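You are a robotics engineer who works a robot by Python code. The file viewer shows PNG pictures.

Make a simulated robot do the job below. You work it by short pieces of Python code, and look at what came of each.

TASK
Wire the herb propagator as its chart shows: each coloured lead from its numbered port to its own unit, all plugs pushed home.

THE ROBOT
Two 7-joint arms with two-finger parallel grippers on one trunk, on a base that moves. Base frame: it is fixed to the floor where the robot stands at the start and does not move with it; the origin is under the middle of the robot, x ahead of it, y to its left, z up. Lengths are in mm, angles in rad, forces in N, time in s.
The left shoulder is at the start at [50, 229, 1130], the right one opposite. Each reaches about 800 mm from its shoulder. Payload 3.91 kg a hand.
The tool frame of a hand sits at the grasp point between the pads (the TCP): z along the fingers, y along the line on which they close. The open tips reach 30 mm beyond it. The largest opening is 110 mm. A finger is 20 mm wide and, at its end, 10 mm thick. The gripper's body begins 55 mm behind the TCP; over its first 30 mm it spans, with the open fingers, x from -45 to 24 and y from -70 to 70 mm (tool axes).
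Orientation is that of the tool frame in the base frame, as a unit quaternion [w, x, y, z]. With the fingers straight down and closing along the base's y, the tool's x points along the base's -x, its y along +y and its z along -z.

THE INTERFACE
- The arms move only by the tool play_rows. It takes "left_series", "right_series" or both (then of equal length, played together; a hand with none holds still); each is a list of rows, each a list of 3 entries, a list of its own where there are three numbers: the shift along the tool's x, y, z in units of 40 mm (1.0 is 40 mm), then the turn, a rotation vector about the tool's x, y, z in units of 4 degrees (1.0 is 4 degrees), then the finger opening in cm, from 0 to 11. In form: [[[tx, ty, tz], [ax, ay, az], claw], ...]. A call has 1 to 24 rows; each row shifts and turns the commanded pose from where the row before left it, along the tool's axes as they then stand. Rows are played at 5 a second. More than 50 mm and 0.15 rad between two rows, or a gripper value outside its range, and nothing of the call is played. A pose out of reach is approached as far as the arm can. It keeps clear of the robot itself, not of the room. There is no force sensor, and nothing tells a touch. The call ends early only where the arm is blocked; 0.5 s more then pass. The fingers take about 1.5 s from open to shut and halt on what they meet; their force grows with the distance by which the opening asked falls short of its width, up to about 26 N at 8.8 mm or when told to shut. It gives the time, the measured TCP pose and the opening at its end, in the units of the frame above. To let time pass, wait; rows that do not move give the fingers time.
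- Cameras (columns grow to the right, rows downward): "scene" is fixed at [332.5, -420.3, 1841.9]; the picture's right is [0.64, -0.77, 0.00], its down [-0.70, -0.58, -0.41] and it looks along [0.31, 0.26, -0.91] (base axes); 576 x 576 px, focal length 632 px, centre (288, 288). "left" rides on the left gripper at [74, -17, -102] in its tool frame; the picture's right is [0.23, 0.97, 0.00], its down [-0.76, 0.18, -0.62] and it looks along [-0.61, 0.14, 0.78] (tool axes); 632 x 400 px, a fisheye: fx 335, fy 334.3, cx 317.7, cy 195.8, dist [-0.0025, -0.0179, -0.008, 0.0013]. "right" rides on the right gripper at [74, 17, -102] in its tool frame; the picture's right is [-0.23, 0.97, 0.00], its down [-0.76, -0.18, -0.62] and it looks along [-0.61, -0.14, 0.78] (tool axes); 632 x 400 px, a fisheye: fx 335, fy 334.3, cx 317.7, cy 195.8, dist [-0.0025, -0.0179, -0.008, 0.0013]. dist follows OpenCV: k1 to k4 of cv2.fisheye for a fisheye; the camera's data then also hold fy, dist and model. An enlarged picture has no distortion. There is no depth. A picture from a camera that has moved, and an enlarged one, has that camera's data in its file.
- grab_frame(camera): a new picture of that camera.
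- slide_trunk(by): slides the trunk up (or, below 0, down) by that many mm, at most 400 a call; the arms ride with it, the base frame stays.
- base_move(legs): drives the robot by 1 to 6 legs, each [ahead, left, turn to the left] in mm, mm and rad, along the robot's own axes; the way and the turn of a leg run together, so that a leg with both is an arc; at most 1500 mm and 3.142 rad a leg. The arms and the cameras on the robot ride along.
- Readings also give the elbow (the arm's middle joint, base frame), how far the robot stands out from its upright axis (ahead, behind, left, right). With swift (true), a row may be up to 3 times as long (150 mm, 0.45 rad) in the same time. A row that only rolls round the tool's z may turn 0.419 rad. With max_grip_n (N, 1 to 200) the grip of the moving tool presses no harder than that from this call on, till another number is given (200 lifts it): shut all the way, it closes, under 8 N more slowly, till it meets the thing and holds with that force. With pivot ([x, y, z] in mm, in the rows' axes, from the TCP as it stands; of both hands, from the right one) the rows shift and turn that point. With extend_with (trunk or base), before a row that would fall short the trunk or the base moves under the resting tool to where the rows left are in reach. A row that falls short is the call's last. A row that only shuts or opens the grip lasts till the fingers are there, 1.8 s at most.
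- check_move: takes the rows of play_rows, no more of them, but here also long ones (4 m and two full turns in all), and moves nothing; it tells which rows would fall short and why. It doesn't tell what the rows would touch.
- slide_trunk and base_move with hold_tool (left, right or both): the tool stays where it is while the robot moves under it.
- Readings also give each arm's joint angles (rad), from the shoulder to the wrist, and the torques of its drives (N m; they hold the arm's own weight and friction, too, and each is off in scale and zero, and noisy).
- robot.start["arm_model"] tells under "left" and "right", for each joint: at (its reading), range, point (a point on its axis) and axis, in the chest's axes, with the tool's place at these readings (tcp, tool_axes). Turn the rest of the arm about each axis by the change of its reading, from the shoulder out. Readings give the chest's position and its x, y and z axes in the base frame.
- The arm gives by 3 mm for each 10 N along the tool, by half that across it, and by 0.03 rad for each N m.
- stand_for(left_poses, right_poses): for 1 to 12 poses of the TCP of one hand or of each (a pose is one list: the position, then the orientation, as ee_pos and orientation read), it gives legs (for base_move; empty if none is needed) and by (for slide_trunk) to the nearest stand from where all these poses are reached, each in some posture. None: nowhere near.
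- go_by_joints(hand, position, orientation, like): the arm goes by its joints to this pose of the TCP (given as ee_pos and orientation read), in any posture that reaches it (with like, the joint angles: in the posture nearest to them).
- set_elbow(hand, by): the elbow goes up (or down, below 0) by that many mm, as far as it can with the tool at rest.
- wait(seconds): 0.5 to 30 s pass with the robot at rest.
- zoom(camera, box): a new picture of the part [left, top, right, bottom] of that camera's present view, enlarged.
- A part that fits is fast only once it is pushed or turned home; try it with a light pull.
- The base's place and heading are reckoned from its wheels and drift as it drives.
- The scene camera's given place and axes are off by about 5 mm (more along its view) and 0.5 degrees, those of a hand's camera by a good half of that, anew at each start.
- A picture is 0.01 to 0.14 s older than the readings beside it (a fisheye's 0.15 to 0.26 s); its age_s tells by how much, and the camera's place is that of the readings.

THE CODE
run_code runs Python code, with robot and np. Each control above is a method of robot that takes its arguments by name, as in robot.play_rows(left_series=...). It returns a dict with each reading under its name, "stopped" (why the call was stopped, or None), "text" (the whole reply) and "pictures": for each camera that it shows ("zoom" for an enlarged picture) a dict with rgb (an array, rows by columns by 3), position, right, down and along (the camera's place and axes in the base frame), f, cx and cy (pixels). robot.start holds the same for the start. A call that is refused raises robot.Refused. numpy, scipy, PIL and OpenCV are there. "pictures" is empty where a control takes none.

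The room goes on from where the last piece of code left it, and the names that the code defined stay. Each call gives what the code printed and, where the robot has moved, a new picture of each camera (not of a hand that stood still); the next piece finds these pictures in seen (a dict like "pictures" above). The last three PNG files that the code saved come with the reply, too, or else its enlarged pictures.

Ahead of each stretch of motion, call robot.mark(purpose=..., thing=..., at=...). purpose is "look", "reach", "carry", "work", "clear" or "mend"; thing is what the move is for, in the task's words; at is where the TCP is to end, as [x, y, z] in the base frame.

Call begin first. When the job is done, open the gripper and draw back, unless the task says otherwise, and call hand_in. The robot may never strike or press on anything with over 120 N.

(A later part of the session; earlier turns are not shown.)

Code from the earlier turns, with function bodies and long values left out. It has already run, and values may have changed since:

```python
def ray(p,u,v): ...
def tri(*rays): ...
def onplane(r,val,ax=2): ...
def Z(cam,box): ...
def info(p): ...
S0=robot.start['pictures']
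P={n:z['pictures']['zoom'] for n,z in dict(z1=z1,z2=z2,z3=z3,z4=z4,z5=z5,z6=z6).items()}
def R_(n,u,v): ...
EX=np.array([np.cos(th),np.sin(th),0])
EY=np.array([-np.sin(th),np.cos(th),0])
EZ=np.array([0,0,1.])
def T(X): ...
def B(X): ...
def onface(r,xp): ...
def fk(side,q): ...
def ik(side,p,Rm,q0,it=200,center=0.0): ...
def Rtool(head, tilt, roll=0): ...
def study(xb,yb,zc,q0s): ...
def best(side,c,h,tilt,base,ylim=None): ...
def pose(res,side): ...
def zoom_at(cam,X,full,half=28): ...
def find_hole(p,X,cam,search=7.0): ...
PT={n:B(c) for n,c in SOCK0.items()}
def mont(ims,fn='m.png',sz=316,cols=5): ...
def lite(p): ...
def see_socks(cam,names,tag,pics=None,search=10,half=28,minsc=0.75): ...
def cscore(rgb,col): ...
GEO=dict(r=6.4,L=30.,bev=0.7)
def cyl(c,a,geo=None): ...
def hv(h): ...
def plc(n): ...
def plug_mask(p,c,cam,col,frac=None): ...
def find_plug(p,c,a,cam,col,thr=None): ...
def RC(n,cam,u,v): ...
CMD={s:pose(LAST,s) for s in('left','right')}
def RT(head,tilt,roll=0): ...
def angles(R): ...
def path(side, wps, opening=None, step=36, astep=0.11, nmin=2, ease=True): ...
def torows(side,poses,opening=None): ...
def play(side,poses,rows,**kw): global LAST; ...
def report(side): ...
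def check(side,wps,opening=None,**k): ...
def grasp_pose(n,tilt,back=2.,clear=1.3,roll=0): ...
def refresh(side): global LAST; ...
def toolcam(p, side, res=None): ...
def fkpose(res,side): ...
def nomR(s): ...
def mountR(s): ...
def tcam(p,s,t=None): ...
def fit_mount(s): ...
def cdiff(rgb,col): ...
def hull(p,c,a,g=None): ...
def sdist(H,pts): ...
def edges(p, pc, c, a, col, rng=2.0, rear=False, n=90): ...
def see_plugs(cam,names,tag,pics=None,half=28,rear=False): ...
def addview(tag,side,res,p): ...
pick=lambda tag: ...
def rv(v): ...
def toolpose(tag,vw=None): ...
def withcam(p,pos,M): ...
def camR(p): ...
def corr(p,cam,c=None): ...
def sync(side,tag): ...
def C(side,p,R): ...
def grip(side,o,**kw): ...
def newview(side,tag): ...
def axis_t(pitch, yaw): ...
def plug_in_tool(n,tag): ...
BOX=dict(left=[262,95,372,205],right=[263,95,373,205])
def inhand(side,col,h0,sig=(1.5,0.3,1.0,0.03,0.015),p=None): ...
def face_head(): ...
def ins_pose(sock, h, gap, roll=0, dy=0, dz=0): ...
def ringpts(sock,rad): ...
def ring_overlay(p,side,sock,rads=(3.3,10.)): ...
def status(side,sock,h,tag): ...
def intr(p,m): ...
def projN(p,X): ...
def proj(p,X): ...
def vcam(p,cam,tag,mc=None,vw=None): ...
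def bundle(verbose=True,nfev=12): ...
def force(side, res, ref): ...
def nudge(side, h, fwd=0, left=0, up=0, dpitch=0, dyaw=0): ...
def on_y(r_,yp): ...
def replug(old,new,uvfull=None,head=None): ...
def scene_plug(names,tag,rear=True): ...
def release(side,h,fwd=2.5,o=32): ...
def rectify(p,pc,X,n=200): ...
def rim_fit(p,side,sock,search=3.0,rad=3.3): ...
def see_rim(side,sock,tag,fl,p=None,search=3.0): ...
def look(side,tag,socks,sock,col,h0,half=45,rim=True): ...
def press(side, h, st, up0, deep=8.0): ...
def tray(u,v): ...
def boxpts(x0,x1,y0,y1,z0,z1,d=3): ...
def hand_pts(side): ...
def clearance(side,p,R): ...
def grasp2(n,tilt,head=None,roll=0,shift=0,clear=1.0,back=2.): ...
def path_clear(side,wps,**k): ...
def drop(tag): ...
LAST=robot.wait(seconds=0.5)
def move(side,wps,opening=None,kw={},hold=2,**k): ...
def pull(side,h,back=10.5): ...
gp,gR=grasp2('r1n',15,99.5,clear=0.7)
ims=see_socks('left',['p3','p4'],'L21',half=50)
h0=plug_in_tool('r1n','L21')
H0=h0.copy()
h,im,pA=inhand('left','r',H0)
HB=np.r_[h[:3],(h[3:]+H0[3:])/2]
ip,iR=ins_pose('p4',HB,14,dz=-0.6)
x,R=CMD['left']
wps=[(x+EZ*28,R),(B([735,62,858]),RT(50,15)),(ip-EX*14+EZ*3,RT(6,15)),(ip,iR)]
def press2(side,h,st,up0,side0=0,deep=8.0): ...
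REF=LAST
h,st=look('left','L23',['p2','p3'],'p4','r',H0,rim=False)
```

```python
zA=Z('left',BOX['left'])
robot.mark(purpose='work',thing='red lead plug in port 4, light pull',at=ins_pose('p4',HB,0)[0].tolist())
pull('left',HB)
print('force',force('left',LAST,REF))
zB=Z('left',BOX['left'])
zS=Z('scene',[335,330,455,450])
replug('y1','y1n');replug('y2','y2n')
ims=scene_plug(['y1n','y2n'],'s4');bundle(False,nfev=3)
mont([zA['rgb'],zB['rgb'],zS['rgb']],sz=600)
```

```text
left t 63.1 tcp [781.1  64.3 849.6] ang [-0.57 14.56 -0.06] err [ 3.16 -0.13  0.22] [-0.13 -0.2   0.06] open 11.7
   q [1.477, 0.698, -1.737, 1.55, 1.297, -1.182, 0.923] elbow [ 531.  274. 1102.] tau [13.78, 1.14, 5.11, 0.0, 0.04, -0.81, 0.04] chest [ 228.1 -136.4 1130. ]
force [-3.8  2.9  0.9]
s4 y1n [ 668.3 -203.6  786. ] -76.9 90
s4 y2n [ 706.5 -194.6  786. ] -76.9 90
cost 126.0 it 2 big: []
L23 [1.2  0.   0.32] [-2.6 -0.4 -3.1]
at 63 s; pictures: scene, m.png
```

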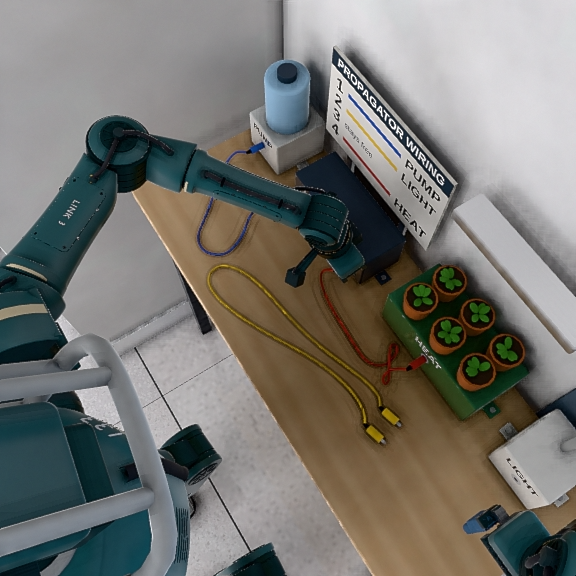

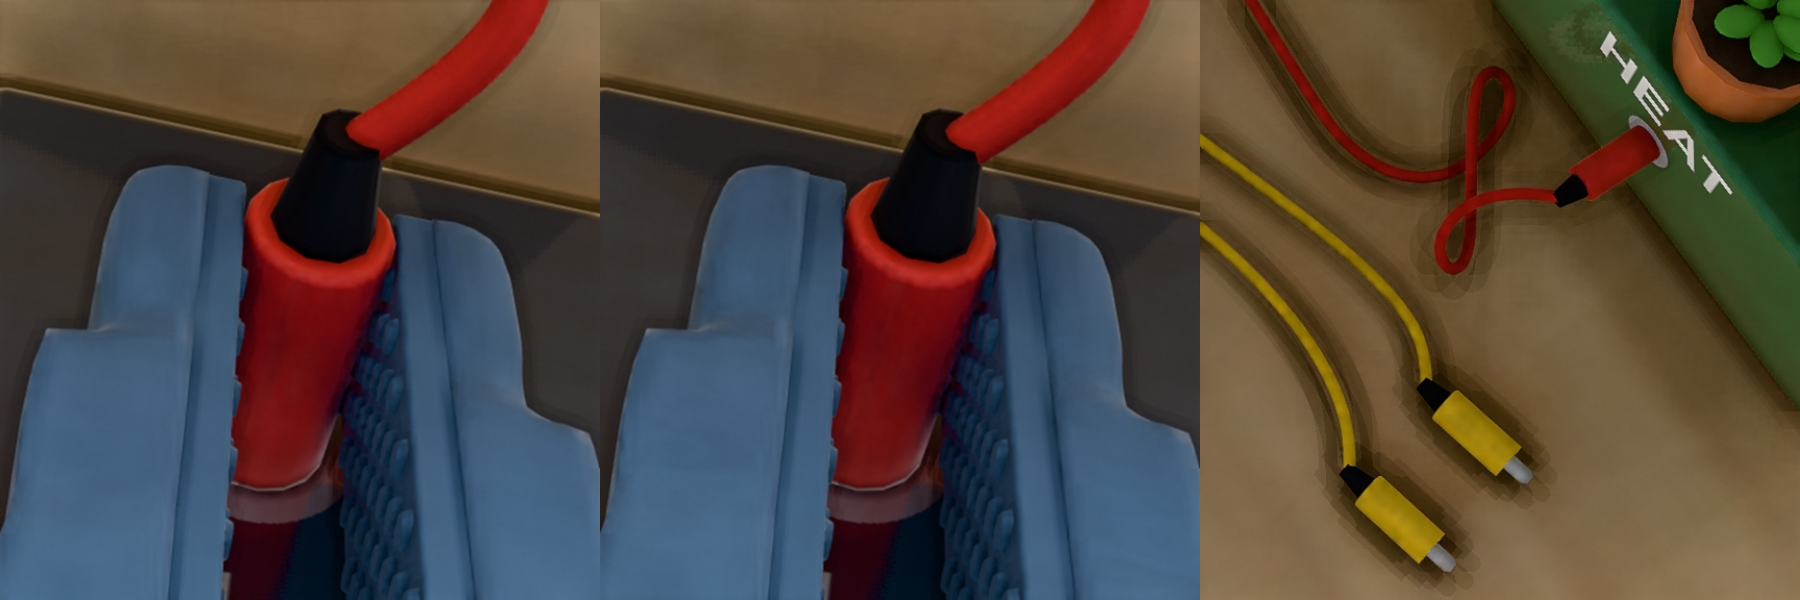

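```python
gp,gR=grasp2('y2n',16,clear=0.7);print(clearance('left',gp,gR))
robot.mark(purpose='clear',thing='red lead plug in port 4',at=CMD['left'][0].tolist())
release('left',HB,fwd=2.5,o=31)
x,R=CMD['left']
wps=[(x-R[:,2]*35,R),(B([722,-75,900]),RT(-42,16)),(gp-gR[:,2]*40,gR)]
path_clear('left',wps);check('left',wps+[(gp,gR)])
robot.mark(purpose='reach',thing='yellow lead plug',at=gp.tolist())
move('left',wps)
fl=newview('left','L24')
ims=see_plugs('left',['y1n','y2n'],'L24',half=50,rear=True)+see_socks('left',['light'],'L24',half=35)
bundle(False,nfev=5);sync('left','L24')
P['c4']=zoom_at('scene',PT['p4']-EX*20,S0['scene'],35)
mont(ims+[P['c4']['rgb']],sz=400,cols=4)
x,R=toolpose('L24');gp,gR=grasp2('y2n',16,clear=0.7);print(T(gp),angles(gR),R.T@(gp-x))
```

```text
{'rail': ('heat', 42.4), 'box': ('pots', 74.1), 'cam': ('pots', 106.9)}
left t 63.9 tcp [780.8  65.3 850.3] ang [-0.57 14.56 -0.06] err [0.45 0.88 0.92] [-0.13 -0.2   0.06] open 30.4
   q [1.475, 0.698, -1.737, 1.545, 1.299, -1.182, 0.918] elbow [ 527.  276. 1103.] tau [14.2, -0.44, 5.6, -0.02, -0.21, 0.19, 0.04] chest [ 227.5 -136.3 1130. ]
{'rail': ('pots', 41.6), 'box': ('hub', 63.9), 'cam': ('pots', 108.0)}
16 every row is in reach
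left t 67.6 tcp [ 700.6 -172.4  850.7] ang [-76.83  15.95   0.02] err [-1.33  2.21  0.39] [ 0.05 -0.03  0.11] open 30.4
   q [1.454, 0.265, -1.717, 1.51, 1.487, -1.112, -0.079] elbow [ 583.  153. 1090.] tau [14.28, -0.75, 6.04, 0.23, 0.01, 0.32, 0.03] chest [ 227.4 -136.1 1128.1]
L24 y1n [ 667.8 -203.8  786. ] -76.8 78
L24 y2n [ 706.  -194.8  786. ] -76.7 78
L24 left light [293.4 314.7] 0.19 7.8 pred [323.3 305.5]
cost 130.2 it 4 big: []
L24 [0.4  0.26 0.35] [ 0.4 -0.8 -0.6]
[ 704.315 -185.452  811.87 ] [-76.769  16.      0.   ] [-2.301 -0.416 41.701]
at 68 s; pictures: scene, left, m.png
```

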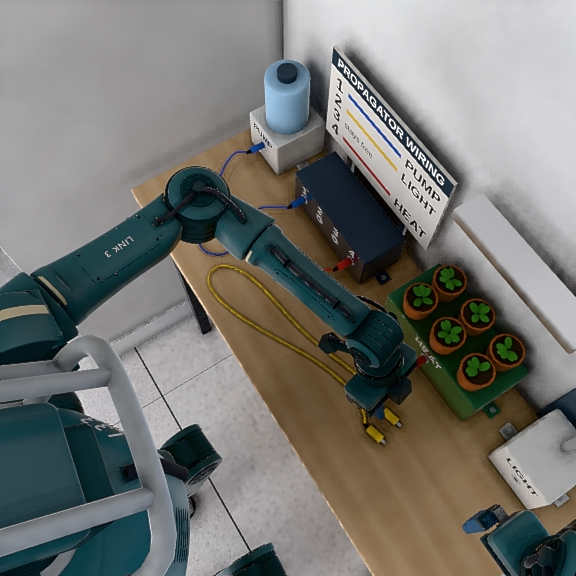

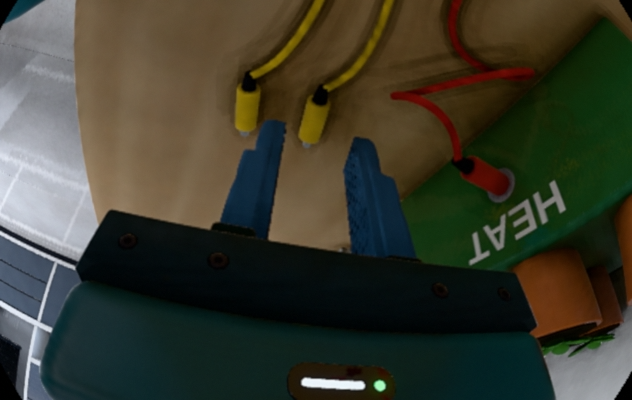

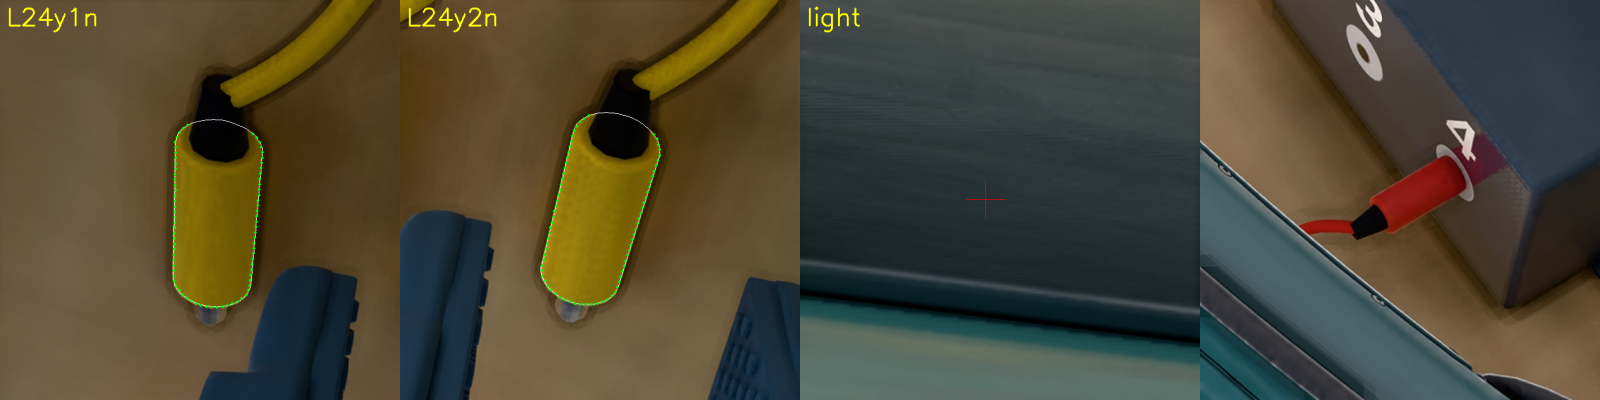

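```python
robot.mark(purpose='reach',thing='yellow lead plug',at=gp.tolist())
move('left',[C('left',gp,gR)],step=20,hold=0)
grip('left',0)
fl=newview('left','L25')
ims=see_plugs('left',['y1n'],'L25',half=50,rear=True)
bundle(False,nfev=4);sync('left','L25')
h0=plug_in_tool('y2n','L25');print(h0[:3],np.degrees(h0[3:]));h0[1]=0.1;h0[4]=0.003;H0=h0.copy()
h,im,pA=inhand('left','y',H0)
mont(ims+[im],sz=500)
HB=np.r_[h[:3],(h[3:]+H0[3:])/2]
ip,iR=ins_pose('p2',HB,15,dz=-0.8)
x,R=CMD['left']
wps=[(x+EZ*45+EY*6,R),(B([715,-60,915]),RT(-48,16)),(B([722,95,900]),RT(-14,16)),(ip-EX*20+EZ*8-EY*4,RT(-1,16)),(ip,iR)]
path_clear('left',wps);check('left',wps)
```

```text
left t 68.6 tcp [ 704.4 -186.6  812.3] ang [-77.21  16.13  -0.41] err [-0.29  1.44  1.47] [ 0.01  0.29 -0.23] open 30.3
   q [1.375, 0.206, -1.735, 1.408, 1.452, -1.061, -0.117] elbow [ 580.  137. 1063.] tau [14.46, -0.56, 5.46, 0.54, -0.02, 0.4, 0.0] chest [ 227.2 -136.2 1128.1]
left t 69.6 tcp [ 704.8 -185.   811.6] ang [-77.03  16.12  -0.27] err [0.04 3.02 0.77] [ 0.01  0.15 -0.05] open 11.5
   q [1.377, 0.208, -1.735, 1.408, 1.452, -1.061, -0.119] elbow [ 580.  136. 1062.] tau [14.6, -0.85, 5.57, 0.69, 0.02, 0.37, 0.05] chest [ 227.4 -136.1 1128.1]
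L25 y1n [ 667.9 -203.7  786. ] -76.9 77
cost 131.5 it 3 big: []
L25 [0.29 0.18 0.21] [0.1 0.1 0.1]
[-1.494 -0.868 27.633] [16.203  0.293]
in hand [-1.52 -0.01 27.63] [16.36 -0.17] n 82 med 0.89 tip [-22.63  -0.08  33.83]
{'rail': ('pots', 42.3), 'box': ('hub', 44.2), 'cam': ('pots', 106.6)}
16 every row is in reach
at 70 s; pictures: scene, left, m.png
```

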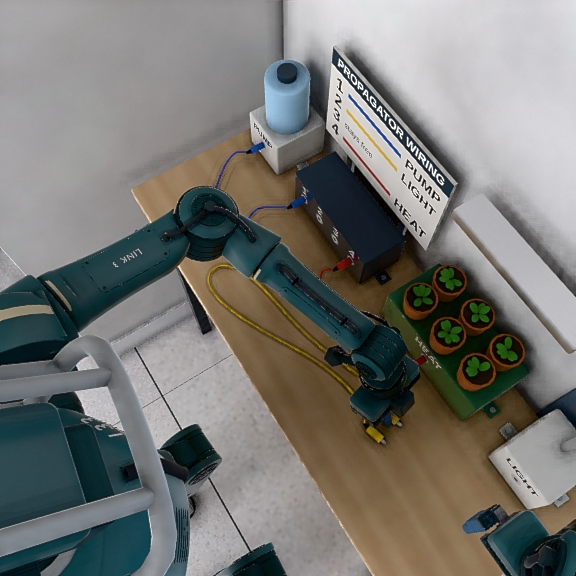

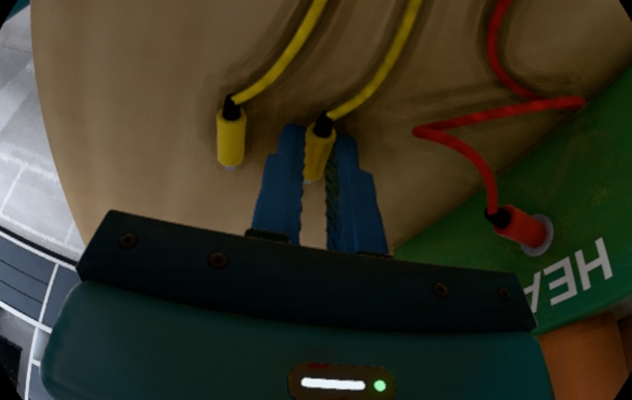

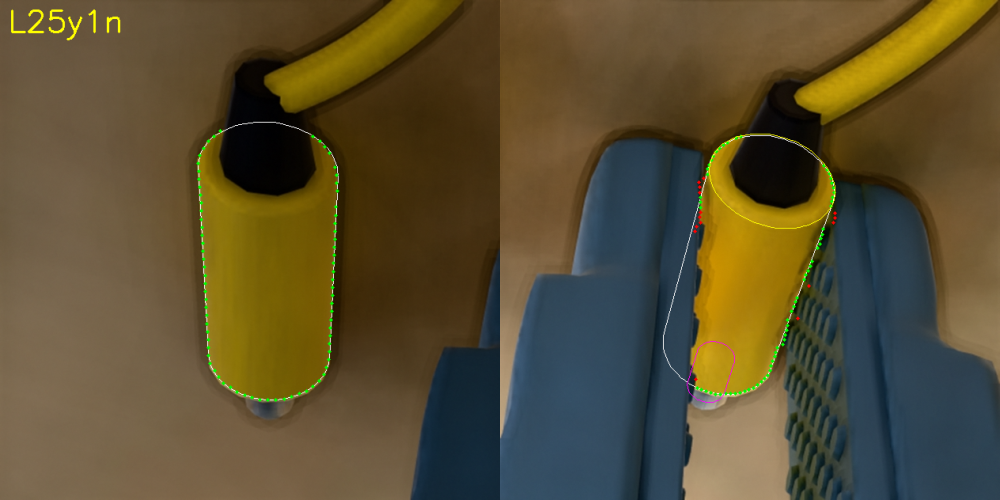

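```python
robot.mark(purpose='carry',thing='yellow lead plug to port 2',at=ip.tolist())
move('left',wps,step=30)
h,st=look('left','L26',['p3'],'p2','y',H0)
st=status('left','p2',HB,'L26')
```

```text
left t 73.3 tcp [767.3 167.2 850.1] ang [-0.59 16.29  0.1 ] err [-0.14  3.49  0.27] [ 0.09 -0.05 -0.02] open 11.5
   q [1.459, 0.951, -1.724, 1.604, 1.304, -1.11, 0.728] elbow [ 471.  335. 1105.] tau [12.33, 0.33, 6.19, -0.48, -0.19, 0.41, -0.09] chest [ 228.1 -135.8 1130.9]
L26 left p3 [346.5 327.8] 0.93 6.6 pred [343.2 331. ]
p2 rim n 12 shift [ 0.47 -0.27] r 3.3
cost 131.9 it 2 big: []
L26 [ 0.33 -0.44 -0.06] [-1.   0.   0.8]
in hand [-1.87 -0.05 28.19] [15.74 -0.82] n 84 med 0.77 tip [-23.05  -0.37  34.15]
shoulder gap 13.66  side 2.57 up -0.83 | pin tip side 2.45 up -0.75 | yaw -0.75 pitch 0.51
shoulder gap 14.15  side 2.81 up -0.53 | pin tip side 2.82 up -0.53 | yaw 0.07 pitch -0.03
at 73 s; pictures: scene, left, m.png
```

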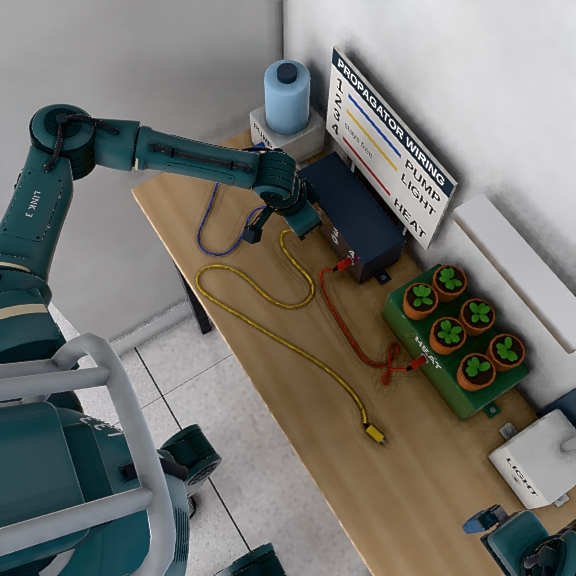

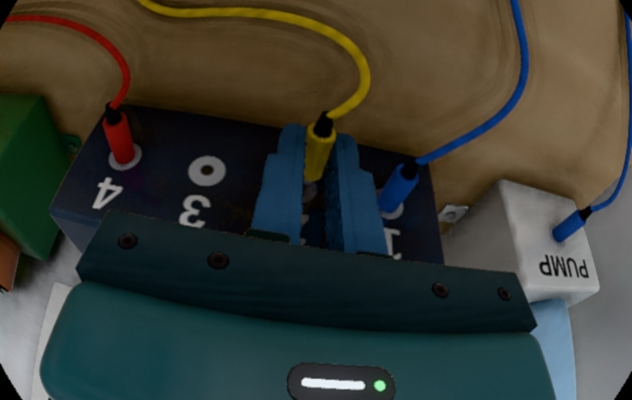

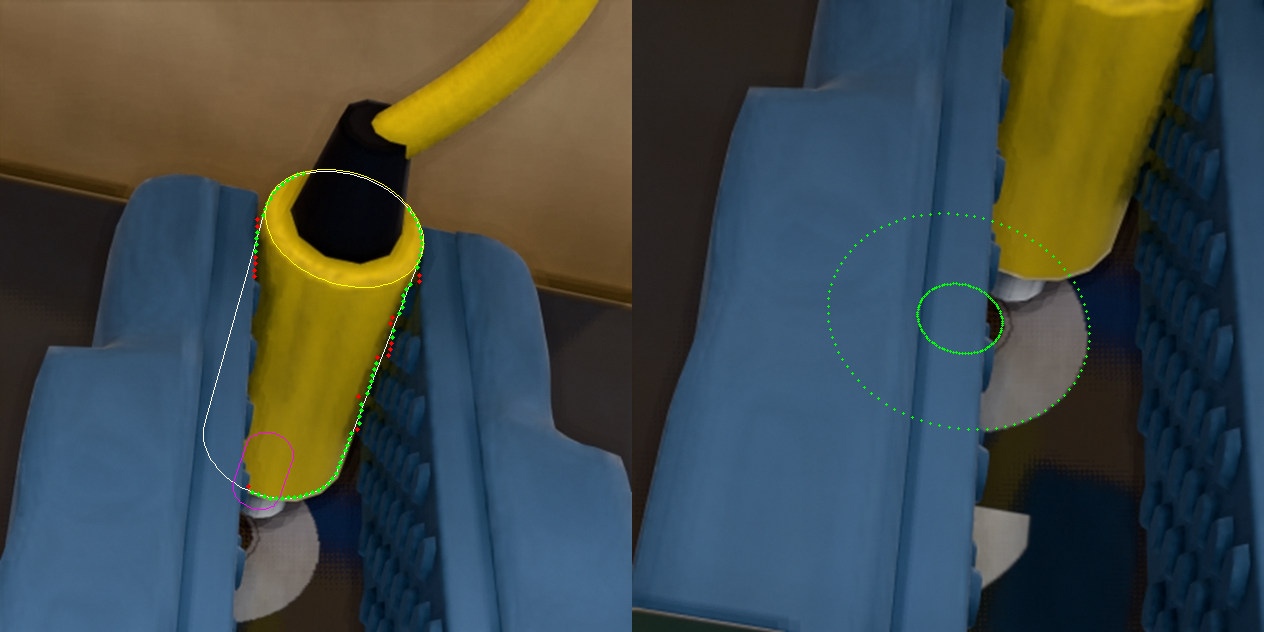

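```python
tp=nudge('left',HB,fwd=st[0]-11,left=-st[1],up=-0.75-st[2])
robot.mark(purpose='carry',thing='yellow lead plug to port 2',at=ins_pose('p2',HB,11)[0].tolist())
move('left',[tp],nmin=1,ease=False,hold=1)
h,st=look('left','L27',['p3'],'p2','y',H0)
st=status('left','p2',HB,'L27')
```

```text
left t 74.0 tcp [770.9 163.4 849. ] ang [-0.59 16.29  0.1 ] err [ 0.37  2.57 -0.61] [ 0.09 -0.05 -0.02] open 11.5
   q [1.457, 0.939, -1.723, 1.59, 1.306, -1.112, 0.728] elbow [ 477.  330. 1105.] tau [12.18, 0.09, 5.97, -0.32, -0.27, 0.38, 0.02] chest [ 228.1 -135.8 1130.9]
L27 left p3 [334.2 326.1] 0.93 6.6 pred [338.7 327. ]
p2 rim n 14 shift [-0.42  0.03] r 3.3
cost 132.0 it 1 big: []
L27 [0.04 0.34 0.04] [0.  0.  0.5]
in hand [-1.8  -0.05 28.08] [15.85 -0.73] n 84 med 0.77 tip [-22.96  -0.33  34.09]
shoulder gap 10.60  side -0.53 up -0.96 | pin tip side -0.64 up -0.89 | yaw -0.70 pitch 0.40
shoulder gap 10.99  side -0.32 up -0.71 | pin tip side -0.32 up -0.71 | yaw 0.02 pitch -0.03
at 74 s; pictures: scene, left, m.png
```

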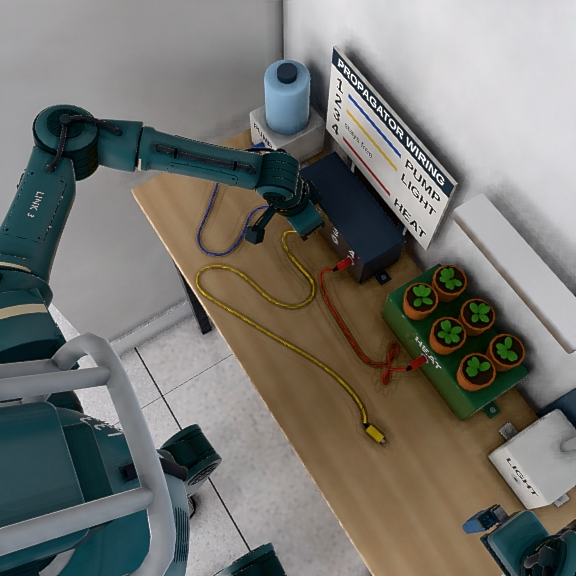

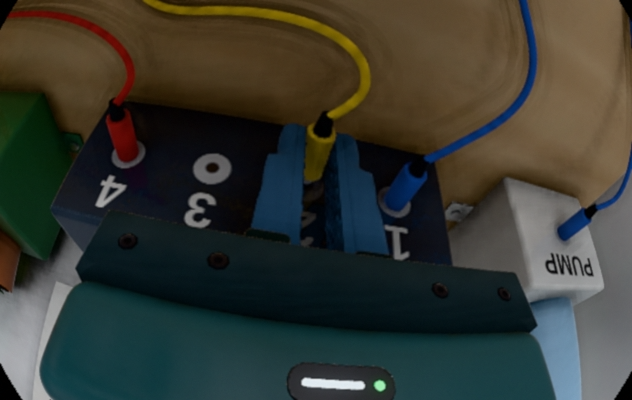

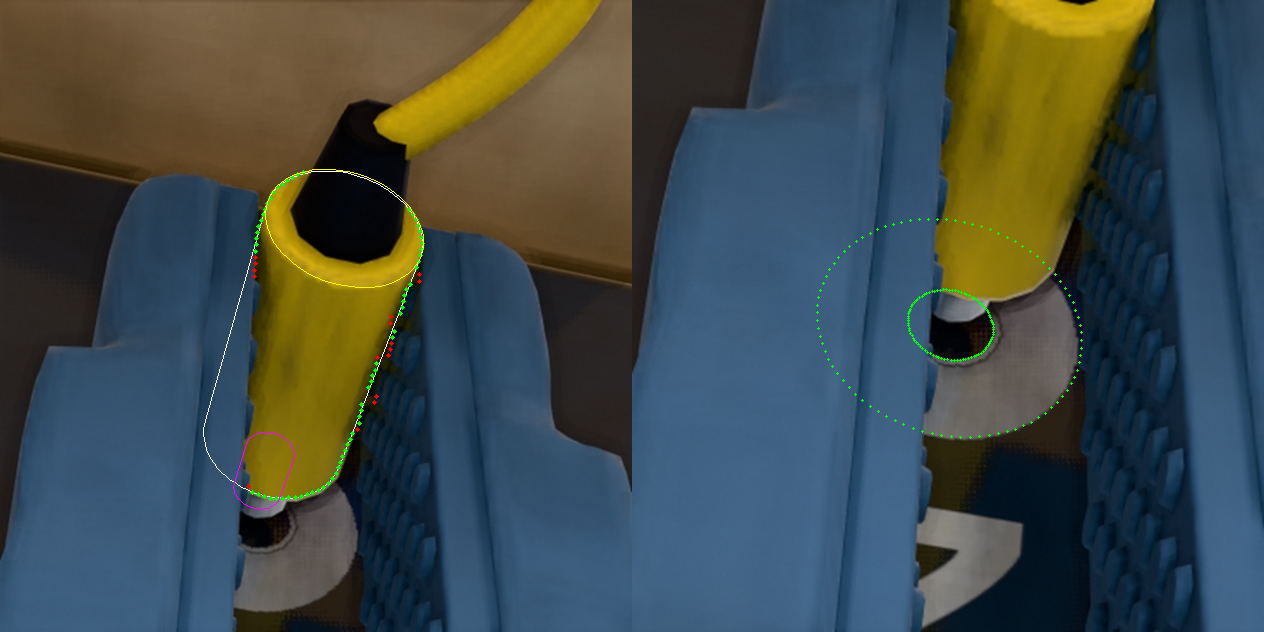

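```python
REF=LAST
robot.mark(purpose='work',thing='yellow lead plug into port 2',at=ins_pose('p2',HB,0)[0].tolist())
press('left',HB,st,-0.7)
print('force',force('left',LAST,REF))
zA=Z('left',BOX['left'])
h,st=look('left','L28',['p3'],'p2','y',H0,rim=False)
if st[0]<0.2:
    robot.mark(purpose='work',thing='yellow lead plug in port 2, light pull',at=ins_pose('p2',HB,0)[0].tolist())
    pull('left',HB);print('force',force('left',LAST,REF))
zB=Z('left',BOX['left'])
mont([zA['rgb'],zB['rgb']],fn='h.png',sz=600)
```

```text
left t 75.8 tcp [782.4 164.2 850.2] ang [-0.35 16.28  0.18] err [-6.49  3.23  0.84] [0.6  1.22 0.22] open 11.5
   q [1.501, 0.902, -1.77, 1.536, 1.342, -1.098, 0.71] elbow [ 489.  324. 1106.] tau [16.89, -3.53, 8.67, -1.91, -1.39, 3.29, -0.09] chest [ 227.2 -136.3 1127.2]
force [15.3 -4.1 -2.5]
L28 left p3 [341.6 329.5] 0.93 6.6 pred [343.3 336. ]
cost 132.2 it 1 big: []
L28 [0.33 0.08 0.29] [-0.5 -0.3  0.6]
in hand [-1.91 -0.   28.38] [15.65 -0.64] n 85 med 0.72 tip [-23.1   -0.25  34.31]
shoulder gap -0.98  side -0.12 up -0.57 | pin tip side -0.17 up -0.45 | yaw -0.35 pitch 0.71
left t 76.8 tcp [782.4 164.3 850.3] ang [-0.38 16.32 -0.04] err [3.21 3.23 0.55] [-0.16 -0.35  0.19] open 11.5
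   q [1.499, 0.911, -1.765, 1.548, 1.34, -1.098, 0.712] elbow [ 484.  325. 1109.] tau [12.01, -0.6, 4.87, 1.78, 1.12, -0.68, -0.02] chest [ 227.6 -137.1 1126.2]
force [-9.5 -1.8  3.5]
at 77 s; pictures: scene, left, m.png, h.png
```

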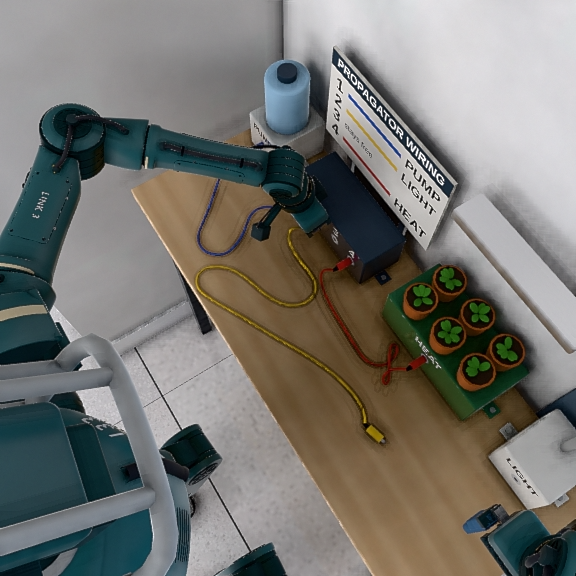

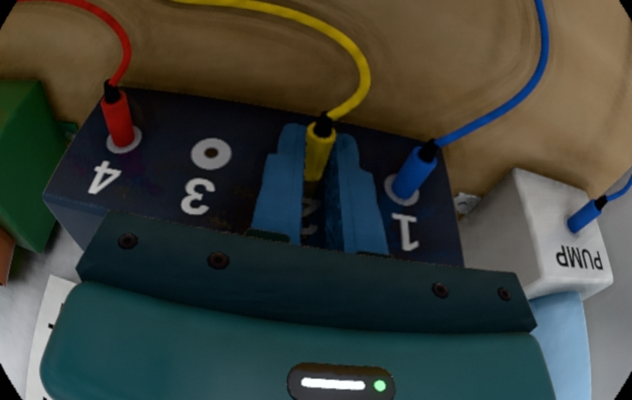

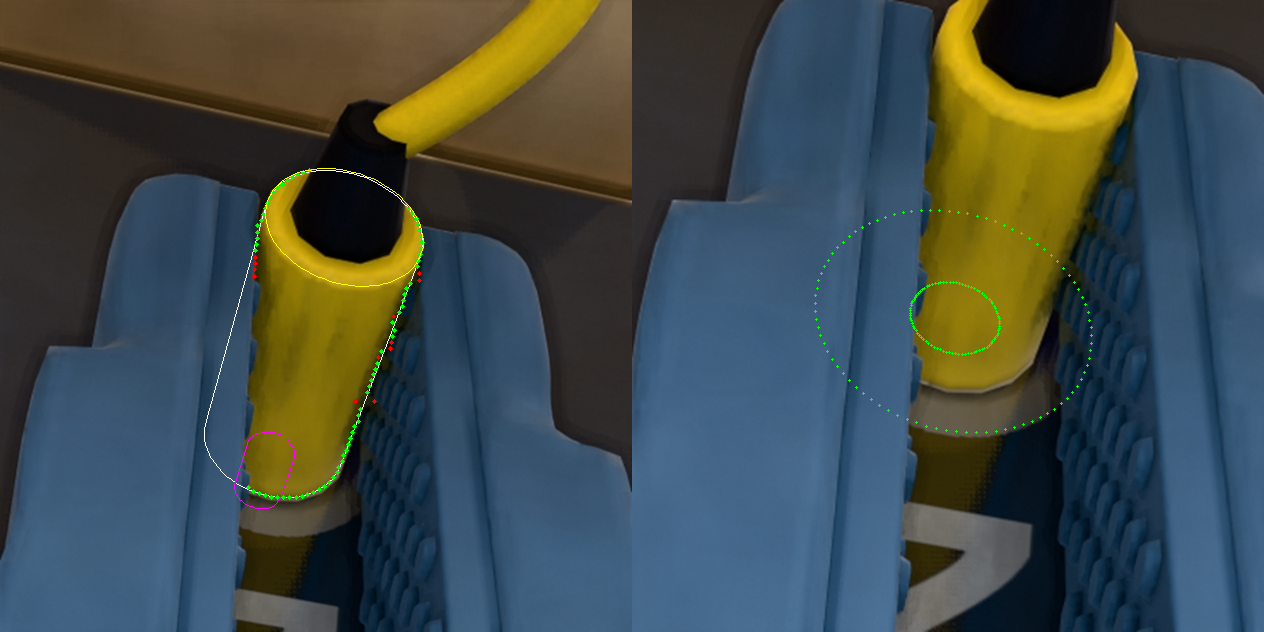

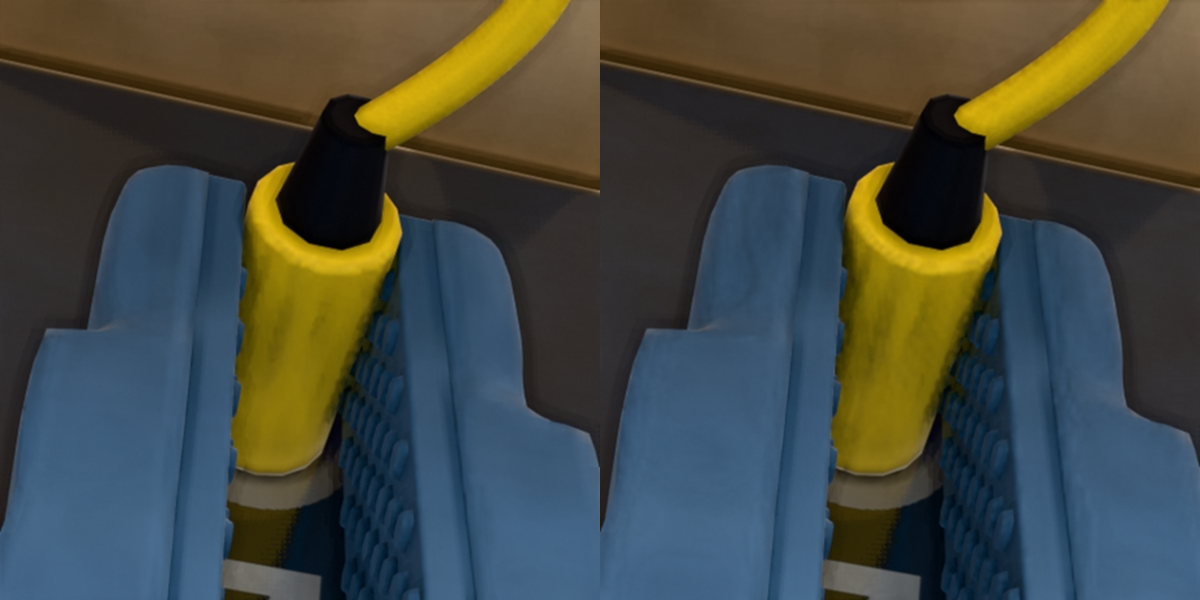

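```python
replug('y1n','y1m')
ims=scene_plug(['y1m'],'s5');bundle(False,nfev=3)
CMD['right']=pose(LAST,'right');print(T(CMD['right'][0]),angles(CMD['right'][1]),LAST['right_joint angles'])
gp,gR=grasp2('y1m',16,clear=0.7)
def longrows(side,poses):
    return torows(side,poses)
ipL,iRL=ins_pose('light',HB,-8)
print('RIGHT');print(robot.check_move(right_series=longrows('right',[(B([655,-260,985]),RT(-40,12)),(gp-gR[:,2]*40,gR),(gp,gR),(gp+EZ*40,gR),(ipL-EX*40,iRL),(ipL,iRL)]))['text'])
ip2,iR2=ins_pose('light',HB,-8,roll=-30)
x,R=CMD['left']
print('LEFT');print(robot.check_move(left_series=longrows('left',[(x-R[:,2]*40,R),(gp-gR[:,2]*40,gR),(gp,gR),(gp+EZ*40,gR),(ip2-EX*40,iR2),(ip2,iR2)]))['text'])
```

```text
s5 y1m [ 668.3 -203.6  786. ] -76.8 90
cost 133.3 it 2 big: []
L28 [0.33 0.08 0.29] [-0.5 -0.3  0.6]
[ 633.995 -428.665 1106.5  ] [-0.303 -0.     0.   ] [-0.372, 2.36, 0.534, 1.843, -0.862, 1.414, -2.567]
RIGHT
right hand would fall short: row 1, 2, 3, 4, 5, 6 (row 1: joint 1, 2 at its end (1 is at the shoulder); short by 9.0 mm and 0.035 rad; another posture of the arm reaches the last pose; with extend_with the robot looks for a place from which the rows are in reach)
LEFT
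every row is in reach
at 77 s; pictures: scene, 375_zoom.png
```

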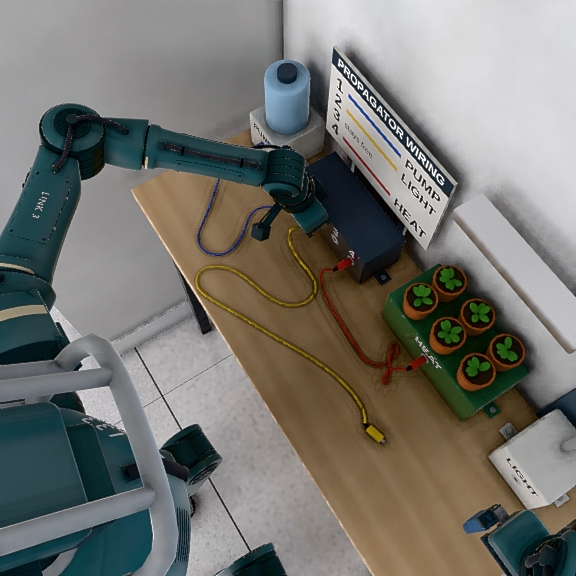

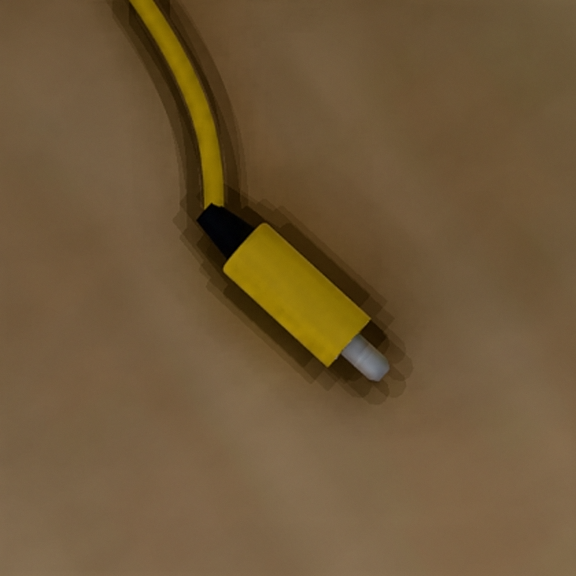

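```python
Cc=np.array(LAST['chest axes']).T;cp=np.array(LAST['chest position'])
for tilt in(16,20):
  for roll in(-25,-30,-35,-40):
    hh=np.r_[-1.5,0,28,np.radians(tilt),0];p,Rm=ins_pose('light',hh,-8,roll=roll)
    q,e=ik('left',Cc.T@(p-cp),Cc.T@Rm,[1.4,0.0,-1.68,1.0,1.3,-0.9,1.3]);pts=fk('left',q)[2]
    print(tilt,roll,q.round(2),round(e,4),'wd',np.linalg.norm(pts[5]-pts[1]).round(),'elbow',T(cp+Cc@pts[3]).round(),clearance('left',*ins_pose('light',hh,-1.3,roll=roll)))
```

```text
16 -25 [ 1.33 -0.38 -1.58  0.45  1.42 -0.91  0.97] 0.2052 wd 603.0 elbow [ 550.  -44. 1060.] {'rail': ('light', 24.0), 'box': ('light', 23.9), 'cam': ('light', 107.1)}
16 -30 [ 1.32 -0.38 -1.58  0.56  1.44 -0.83  1.  ] 0.0075 wd 597.0 elbow [ 549.  -44. 1055.] {'rail': ('light', 22.6), 'box': ('light', 20.7), 'cam': ('light', 106.1)}
16 -35 [ 1.29 -0.31 -1.56  0.66  1.44 -0.76  1.02] 0.0016 wd 590.0 elbow [ 556.  -24. 1046.] {'rail': ('light', 21.6), 'box': ('light', 19.3), 'cam': ('light', 105.5)}
16 -40 [ 1.26 -0.26 -1.54  0.73  1.45 -0.69  1.01] 0.0017 wd 584.0 elbow [ 559.   -7. 1036.] {'rail': ('light', 21.1), 'box': ('light', 18.6), 'cam': ('light', 105.3)}
20 -25 [ 1.32 -0.38 -1.6   0.57  1.29 -0.88  1.12] 0.0943 wd 597.0 elbow [ 550.  -44. 1057.] {'rail': ('light', 27.8), 'box': ('light', 26.0), 'cam': ('light', 111.8)}
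20 -30 [ 1.32 -0.34 -1.64  0.68  1.33 -0.79  1.17] 0.0011 wd 589.0 elbow [ 554.  -33. 1055.] {'rail': ('light', 26.7), 'box': ('light', 23.0), 'cam': ('light', 111.0)}
20 -35 [ 1.3  -0.28 -1.62  0.76  1.32 -0.71  1.19] 0.0008 wd 582.0 elbow [ 560.  -15. 1047.] {'rail': ('light', 25.9), 'box': ('light', 21.7), 'cam': ('light', 110.5)}
20 -40 [ 1.27 -0.23 -1.6   0.81  1.32 -0.63  1.2 ] 0.0008 wd 576.0 elbow [ 562.    0. 1037.] {'rail': ('light', 25.4), 'box': ('light', 21.1), 'cam': ('light', 110.4)}
at 77 s; pictures: none, as the robot has not moved
```

```python
def nudge(side,h,fwd=0,left=0,up=0,dpitch=0,dyaw=0):
    p,R=CMD[side];n=hv(np.radians(face_head()-18));l=np.cross(EZ,n);pt=h[:3]+axis_t(*h[3:])*GEO['L']/2
    R2=rv(-R[:,1]*np.radians(dpitch)+EZ*np.radians(dyaw))@R
    return p+R@pt-R2@pt+n*fwd+l*left+EZ*up,R2
robot.mark(purpose='clear',thing='yellow lead plug in port 2',at=CMD['left'][0].tolist())
release('left',HB,fwd=3,o=32)
gp,gR=grasp2('y1m',20,clear=0.7)
x,R=CMD['left'];off=-EY*2.5
wps=[(x-R[:,2]*35,R),(B([700,-20,905]),RT(-42,18)),(gp-gR[:,2]*40+off,gR)]
path_clear('left',wps)
robot.mark(purpose='reach',thing='second yellow lead plug',at=gp.tolist())
move('left',wps,step=40)
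fl=newview('left','L29')
ims=see_plugs('left',['y1m'],'L29',half=50,rear=True)
bundle(False,nfev=5);sync('left','L29')
P['c5']=zoom_at('scene',PT['p2']-EX*20,S0['scene'],35)
mont(ims+[P['c5']['rgb']],sz=500,cols=4)
x,R=toolpose('L29');gp,gR=grasp2('y1m',20,clear=0.7);print(T(gp),angles(gR),R.T@(gp-x))
```

```text
left t 77.6 tcp [781.9 162.7 849.4] ang [-0.29 16.   -0.34] err [-0.31  1.62 -0.35] [-0.34  0.04  0.28] open 31.7
   q [1.497, 0.906, -1.761, 1.538, 1.353, -1.098, 0.705] elbow [ 486.  321. 1106.] tau [12.97, -0.22, 5.92, -0.59, -0.05, 0.38, -0.04] chest [ 227.4 -135.4 1125.6]
{'rail': ('hub', 64.2), 'box': ('hub', 64.2), 'cam': ('hub', 128.0)}
left t 81.3 tcp [ 663.  -179.2  847.8] ang [-76.71  19.98  -0.08] err [ 0.47  2.51 -1.66] [0.02 0.07 0.08] open 31.7
   q [1.435, 0.323, -1.733, 1.689, 1.395, -1.035, 0.065] elbow [ 574.  168. 1089.] tau [13.4, 0.12, 6.33, 0.16, -0.05, 0.54, -0.01] chest [ 227.7 -136.6 1130.1]
L29 y1m [ 668.6 -202.4  786. ] -76.8 76
cost 135.4 it 4 big: []
L29 [-0.51 -0.2   0.68] [-1.   1.2 -0.4]
[ 665.75  -192.467  811.812] [-76.812  20.      0.   ] [ 0.557  0.363 40.21 ]
at 81 s; pictures: scene, left, m.png
```

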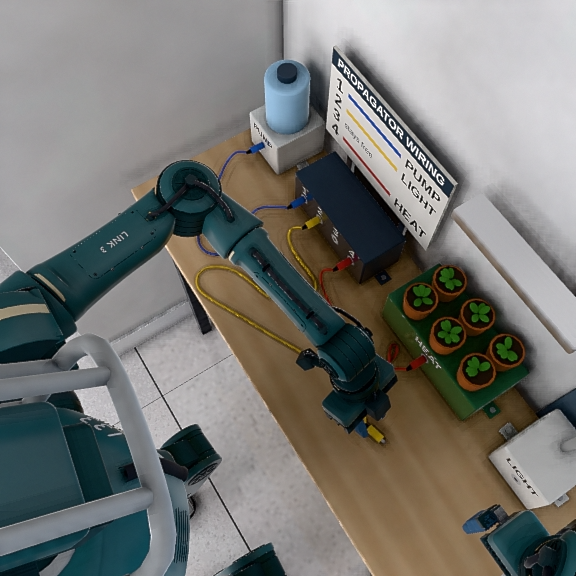

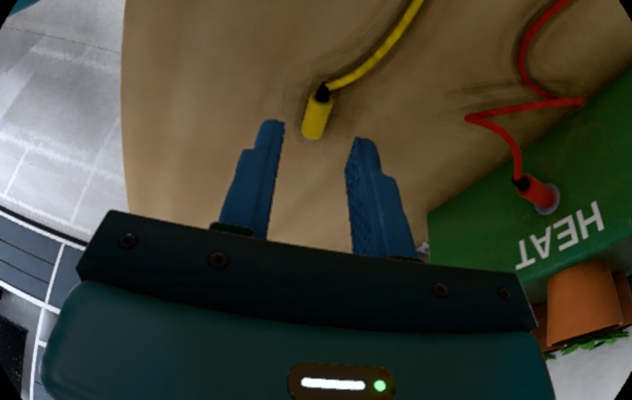

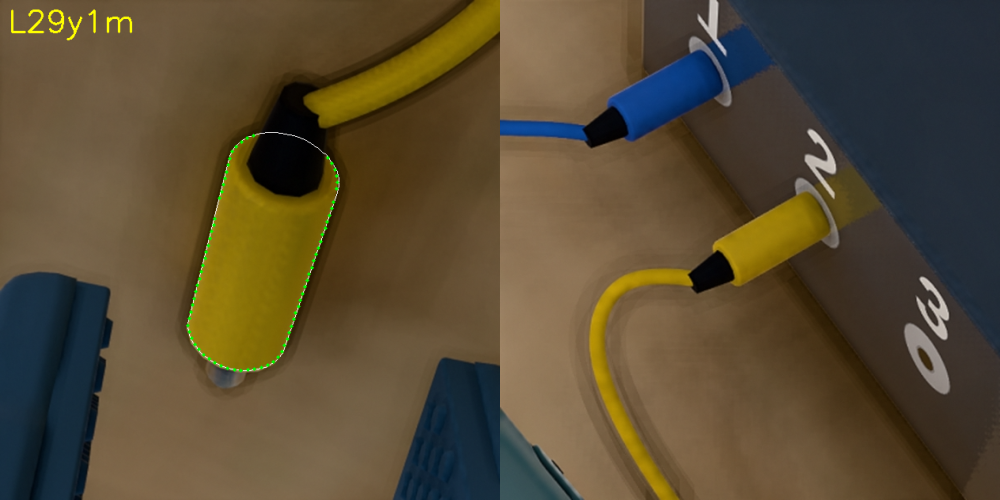

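```python
robot.mark(purpose='reach',thing='second yellow lead plug',at=gp.tolist())
move('left',[C('left',gp,gR)],step=20,hold=1)
fl=newview('left','L30')
ims=see_plugs('left',['y1m'],'L30',half=55,rear=True)
bundle(False,nfev=4);sync('left','L30')
h0=plug_in_tool('y1m','L30');print(h0[:3],np.degrees(h0[3:]));h0[1]=0.1;h0[4]=0.003;H0=h0.copy()
grip('left',0)
h,im,pA=inhand('left','y',H0)
mont(ims+[im],sz=500)
HB=np.r_[h[:3],(h[3:]+H0[3:])/2];HB[4]=0.003
ROLL=-36;lv=np.array([np.cos(np.radians(ROLL)),np.sin(np.radians(ROLL))]);uvv=np.array([-lv[1],lv[0]])
d=-4*lv-0.75*uvv;print(lv,uvv,d)
ip,iR=ins_pose('light',HB,20,roll=ROLL,dy=d[0],dz=d[1])
x,R=CMD['left']
wps=[(x+EZ*32-EY*6,R),C('left',B([700,-295,868]),RT(-35,20,-22)),C('left',ip-EX*18+EZ*4+EY*8,RT(-4,20,-35)),C('left',ip,iR)]
path_clear('left',wps);check('left',wps+[C('left',*ins_pose('light',HB,-9,roll=ROLL))])
```

```text
left t 82.5 tcp [ 666.  -194.1  811.4] ang [-76.71  20.14  -0.07] err [ 0.1   0.47 -0.11] [-0.22  0.21  0.16] open 31.6
   q [1.361, 0.258, -1.759, 1.592, 1.34, -0.988, 0.051] elbow [ 576.  150. 1064.] tau [13.86, -1.53, 5.91, 0.79, -0.1, 0.5, 0.03] chest [ 227.6 -136.7 1130.1]
L30 y1m [ 667.3 -202.3  785.9] -76.3 54
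cost 137.6 it 3 big: []
L30 [0.48 0.1  1.08] [-0.8 -0.4 -1.6]
[ 0.289  0.116 28.961] [20.122  0.081]
left t 83.3 tcp [ 666.  -194.1  811.4] ang [-76.71  20.14  -0.07] err [ 0.1   0.47 -0.11] [-0.22  0.21  0.16] open 11.6
   q [1.361, 0.258, -1.759, 1.592, 1.34, -0.988, 0.051] elbow [ 576.  150. 1064.] tau [13.81, -0.88, 5.86, 0.3, -0.05, 0.43, 0.02] chest [ 227.7 -136.6 1130.1]
in hand [-0.73  0.09 28.76] [19.69 -0.24] n 83 med 0.8 tip [-21.44  -0.    36.17]
[ 0.809 -0.588] [0.588 0.809] [-3.677  1.744]
{'rail': ('light', 43.6), 'box': ('light', 30.0), 'cam': ('light', 130.9)}
17 every row is in reach
at 83 s; pictures: scene, left, m.png
```

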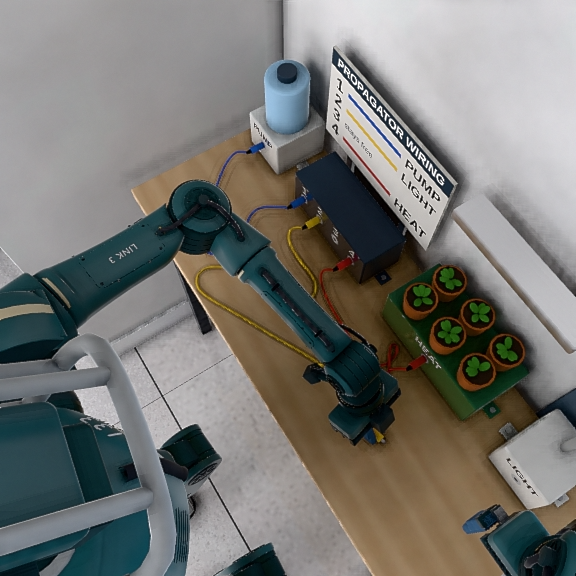

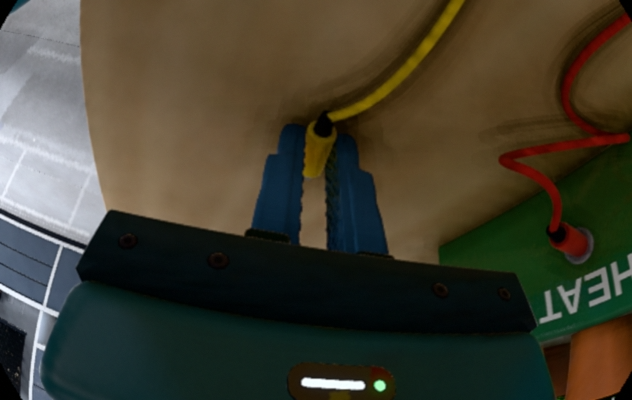

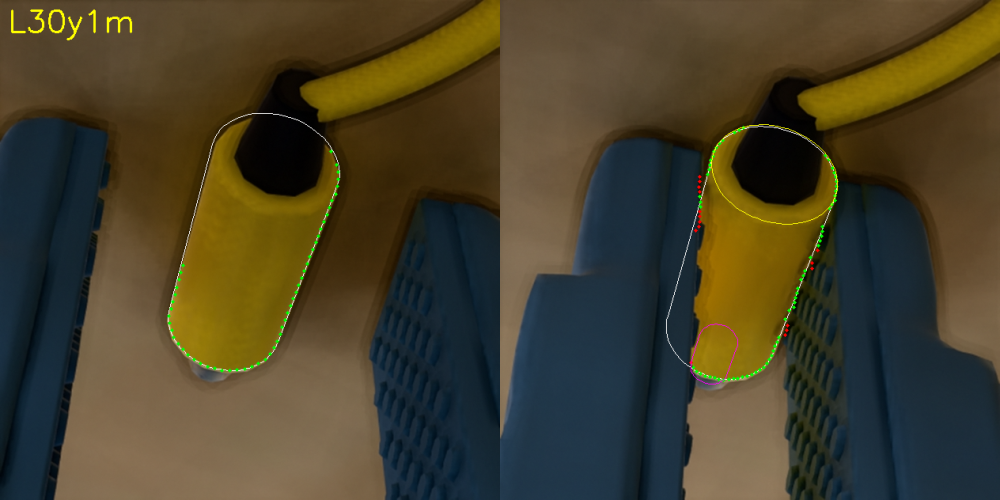

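```python
H0=np.r_[HB[:3],H0[3:]];H0[2]-=0.3;H0[0]+=0.2
robot.mark(purpose='carry',thing='yellow lead plug to LIGHT',at=ip.tolist())
move('left',wps,step=26)
h,st=look('left','L31',[],'light','y',H0)
st=status('left','light',HB,'L31')
```

```text
left t 87.2 tcp [ 757.  -366.9  847.4] ang [ -0.87  20.15 -36.09] err [1.21 2.61 1.32] [-0.35  0.04  0.11] open 11.6
   q [1.276, -0.211, -1.611, 0.949, 1.162, -0.724, 1.372] elbow [ 564.    8. 1041.] tau [14.94, -2.73, 5.12, 1.22, -0.19, 0.85, 0.01] chest [ 229.1 -137.  1129. ]
light rim n 52 shift [-0.39  0.8 ] r 3.28
cost 138.0 it 4 big: []
L31 [-0.08  0.4  -0.51] [0.8 0.7 0.4]
in hand [-0.59  0.03 28.46] [20.14 -0.46] n 94 med 0.91 tip [-21.24  -0.15  36.04]
shoulder gap 19.76  side -1.60 up 2.17 | pin tip side -1.70 up 2.20 | yaw -0.66 pitch 0.23
shoulder gap 19.52  side -1.53 up 1.90 | pin tip side -1.53 up 1.91 | yaw -0.02 pitch 0.04
at 87 s; pictures: scene, left, m.png
```

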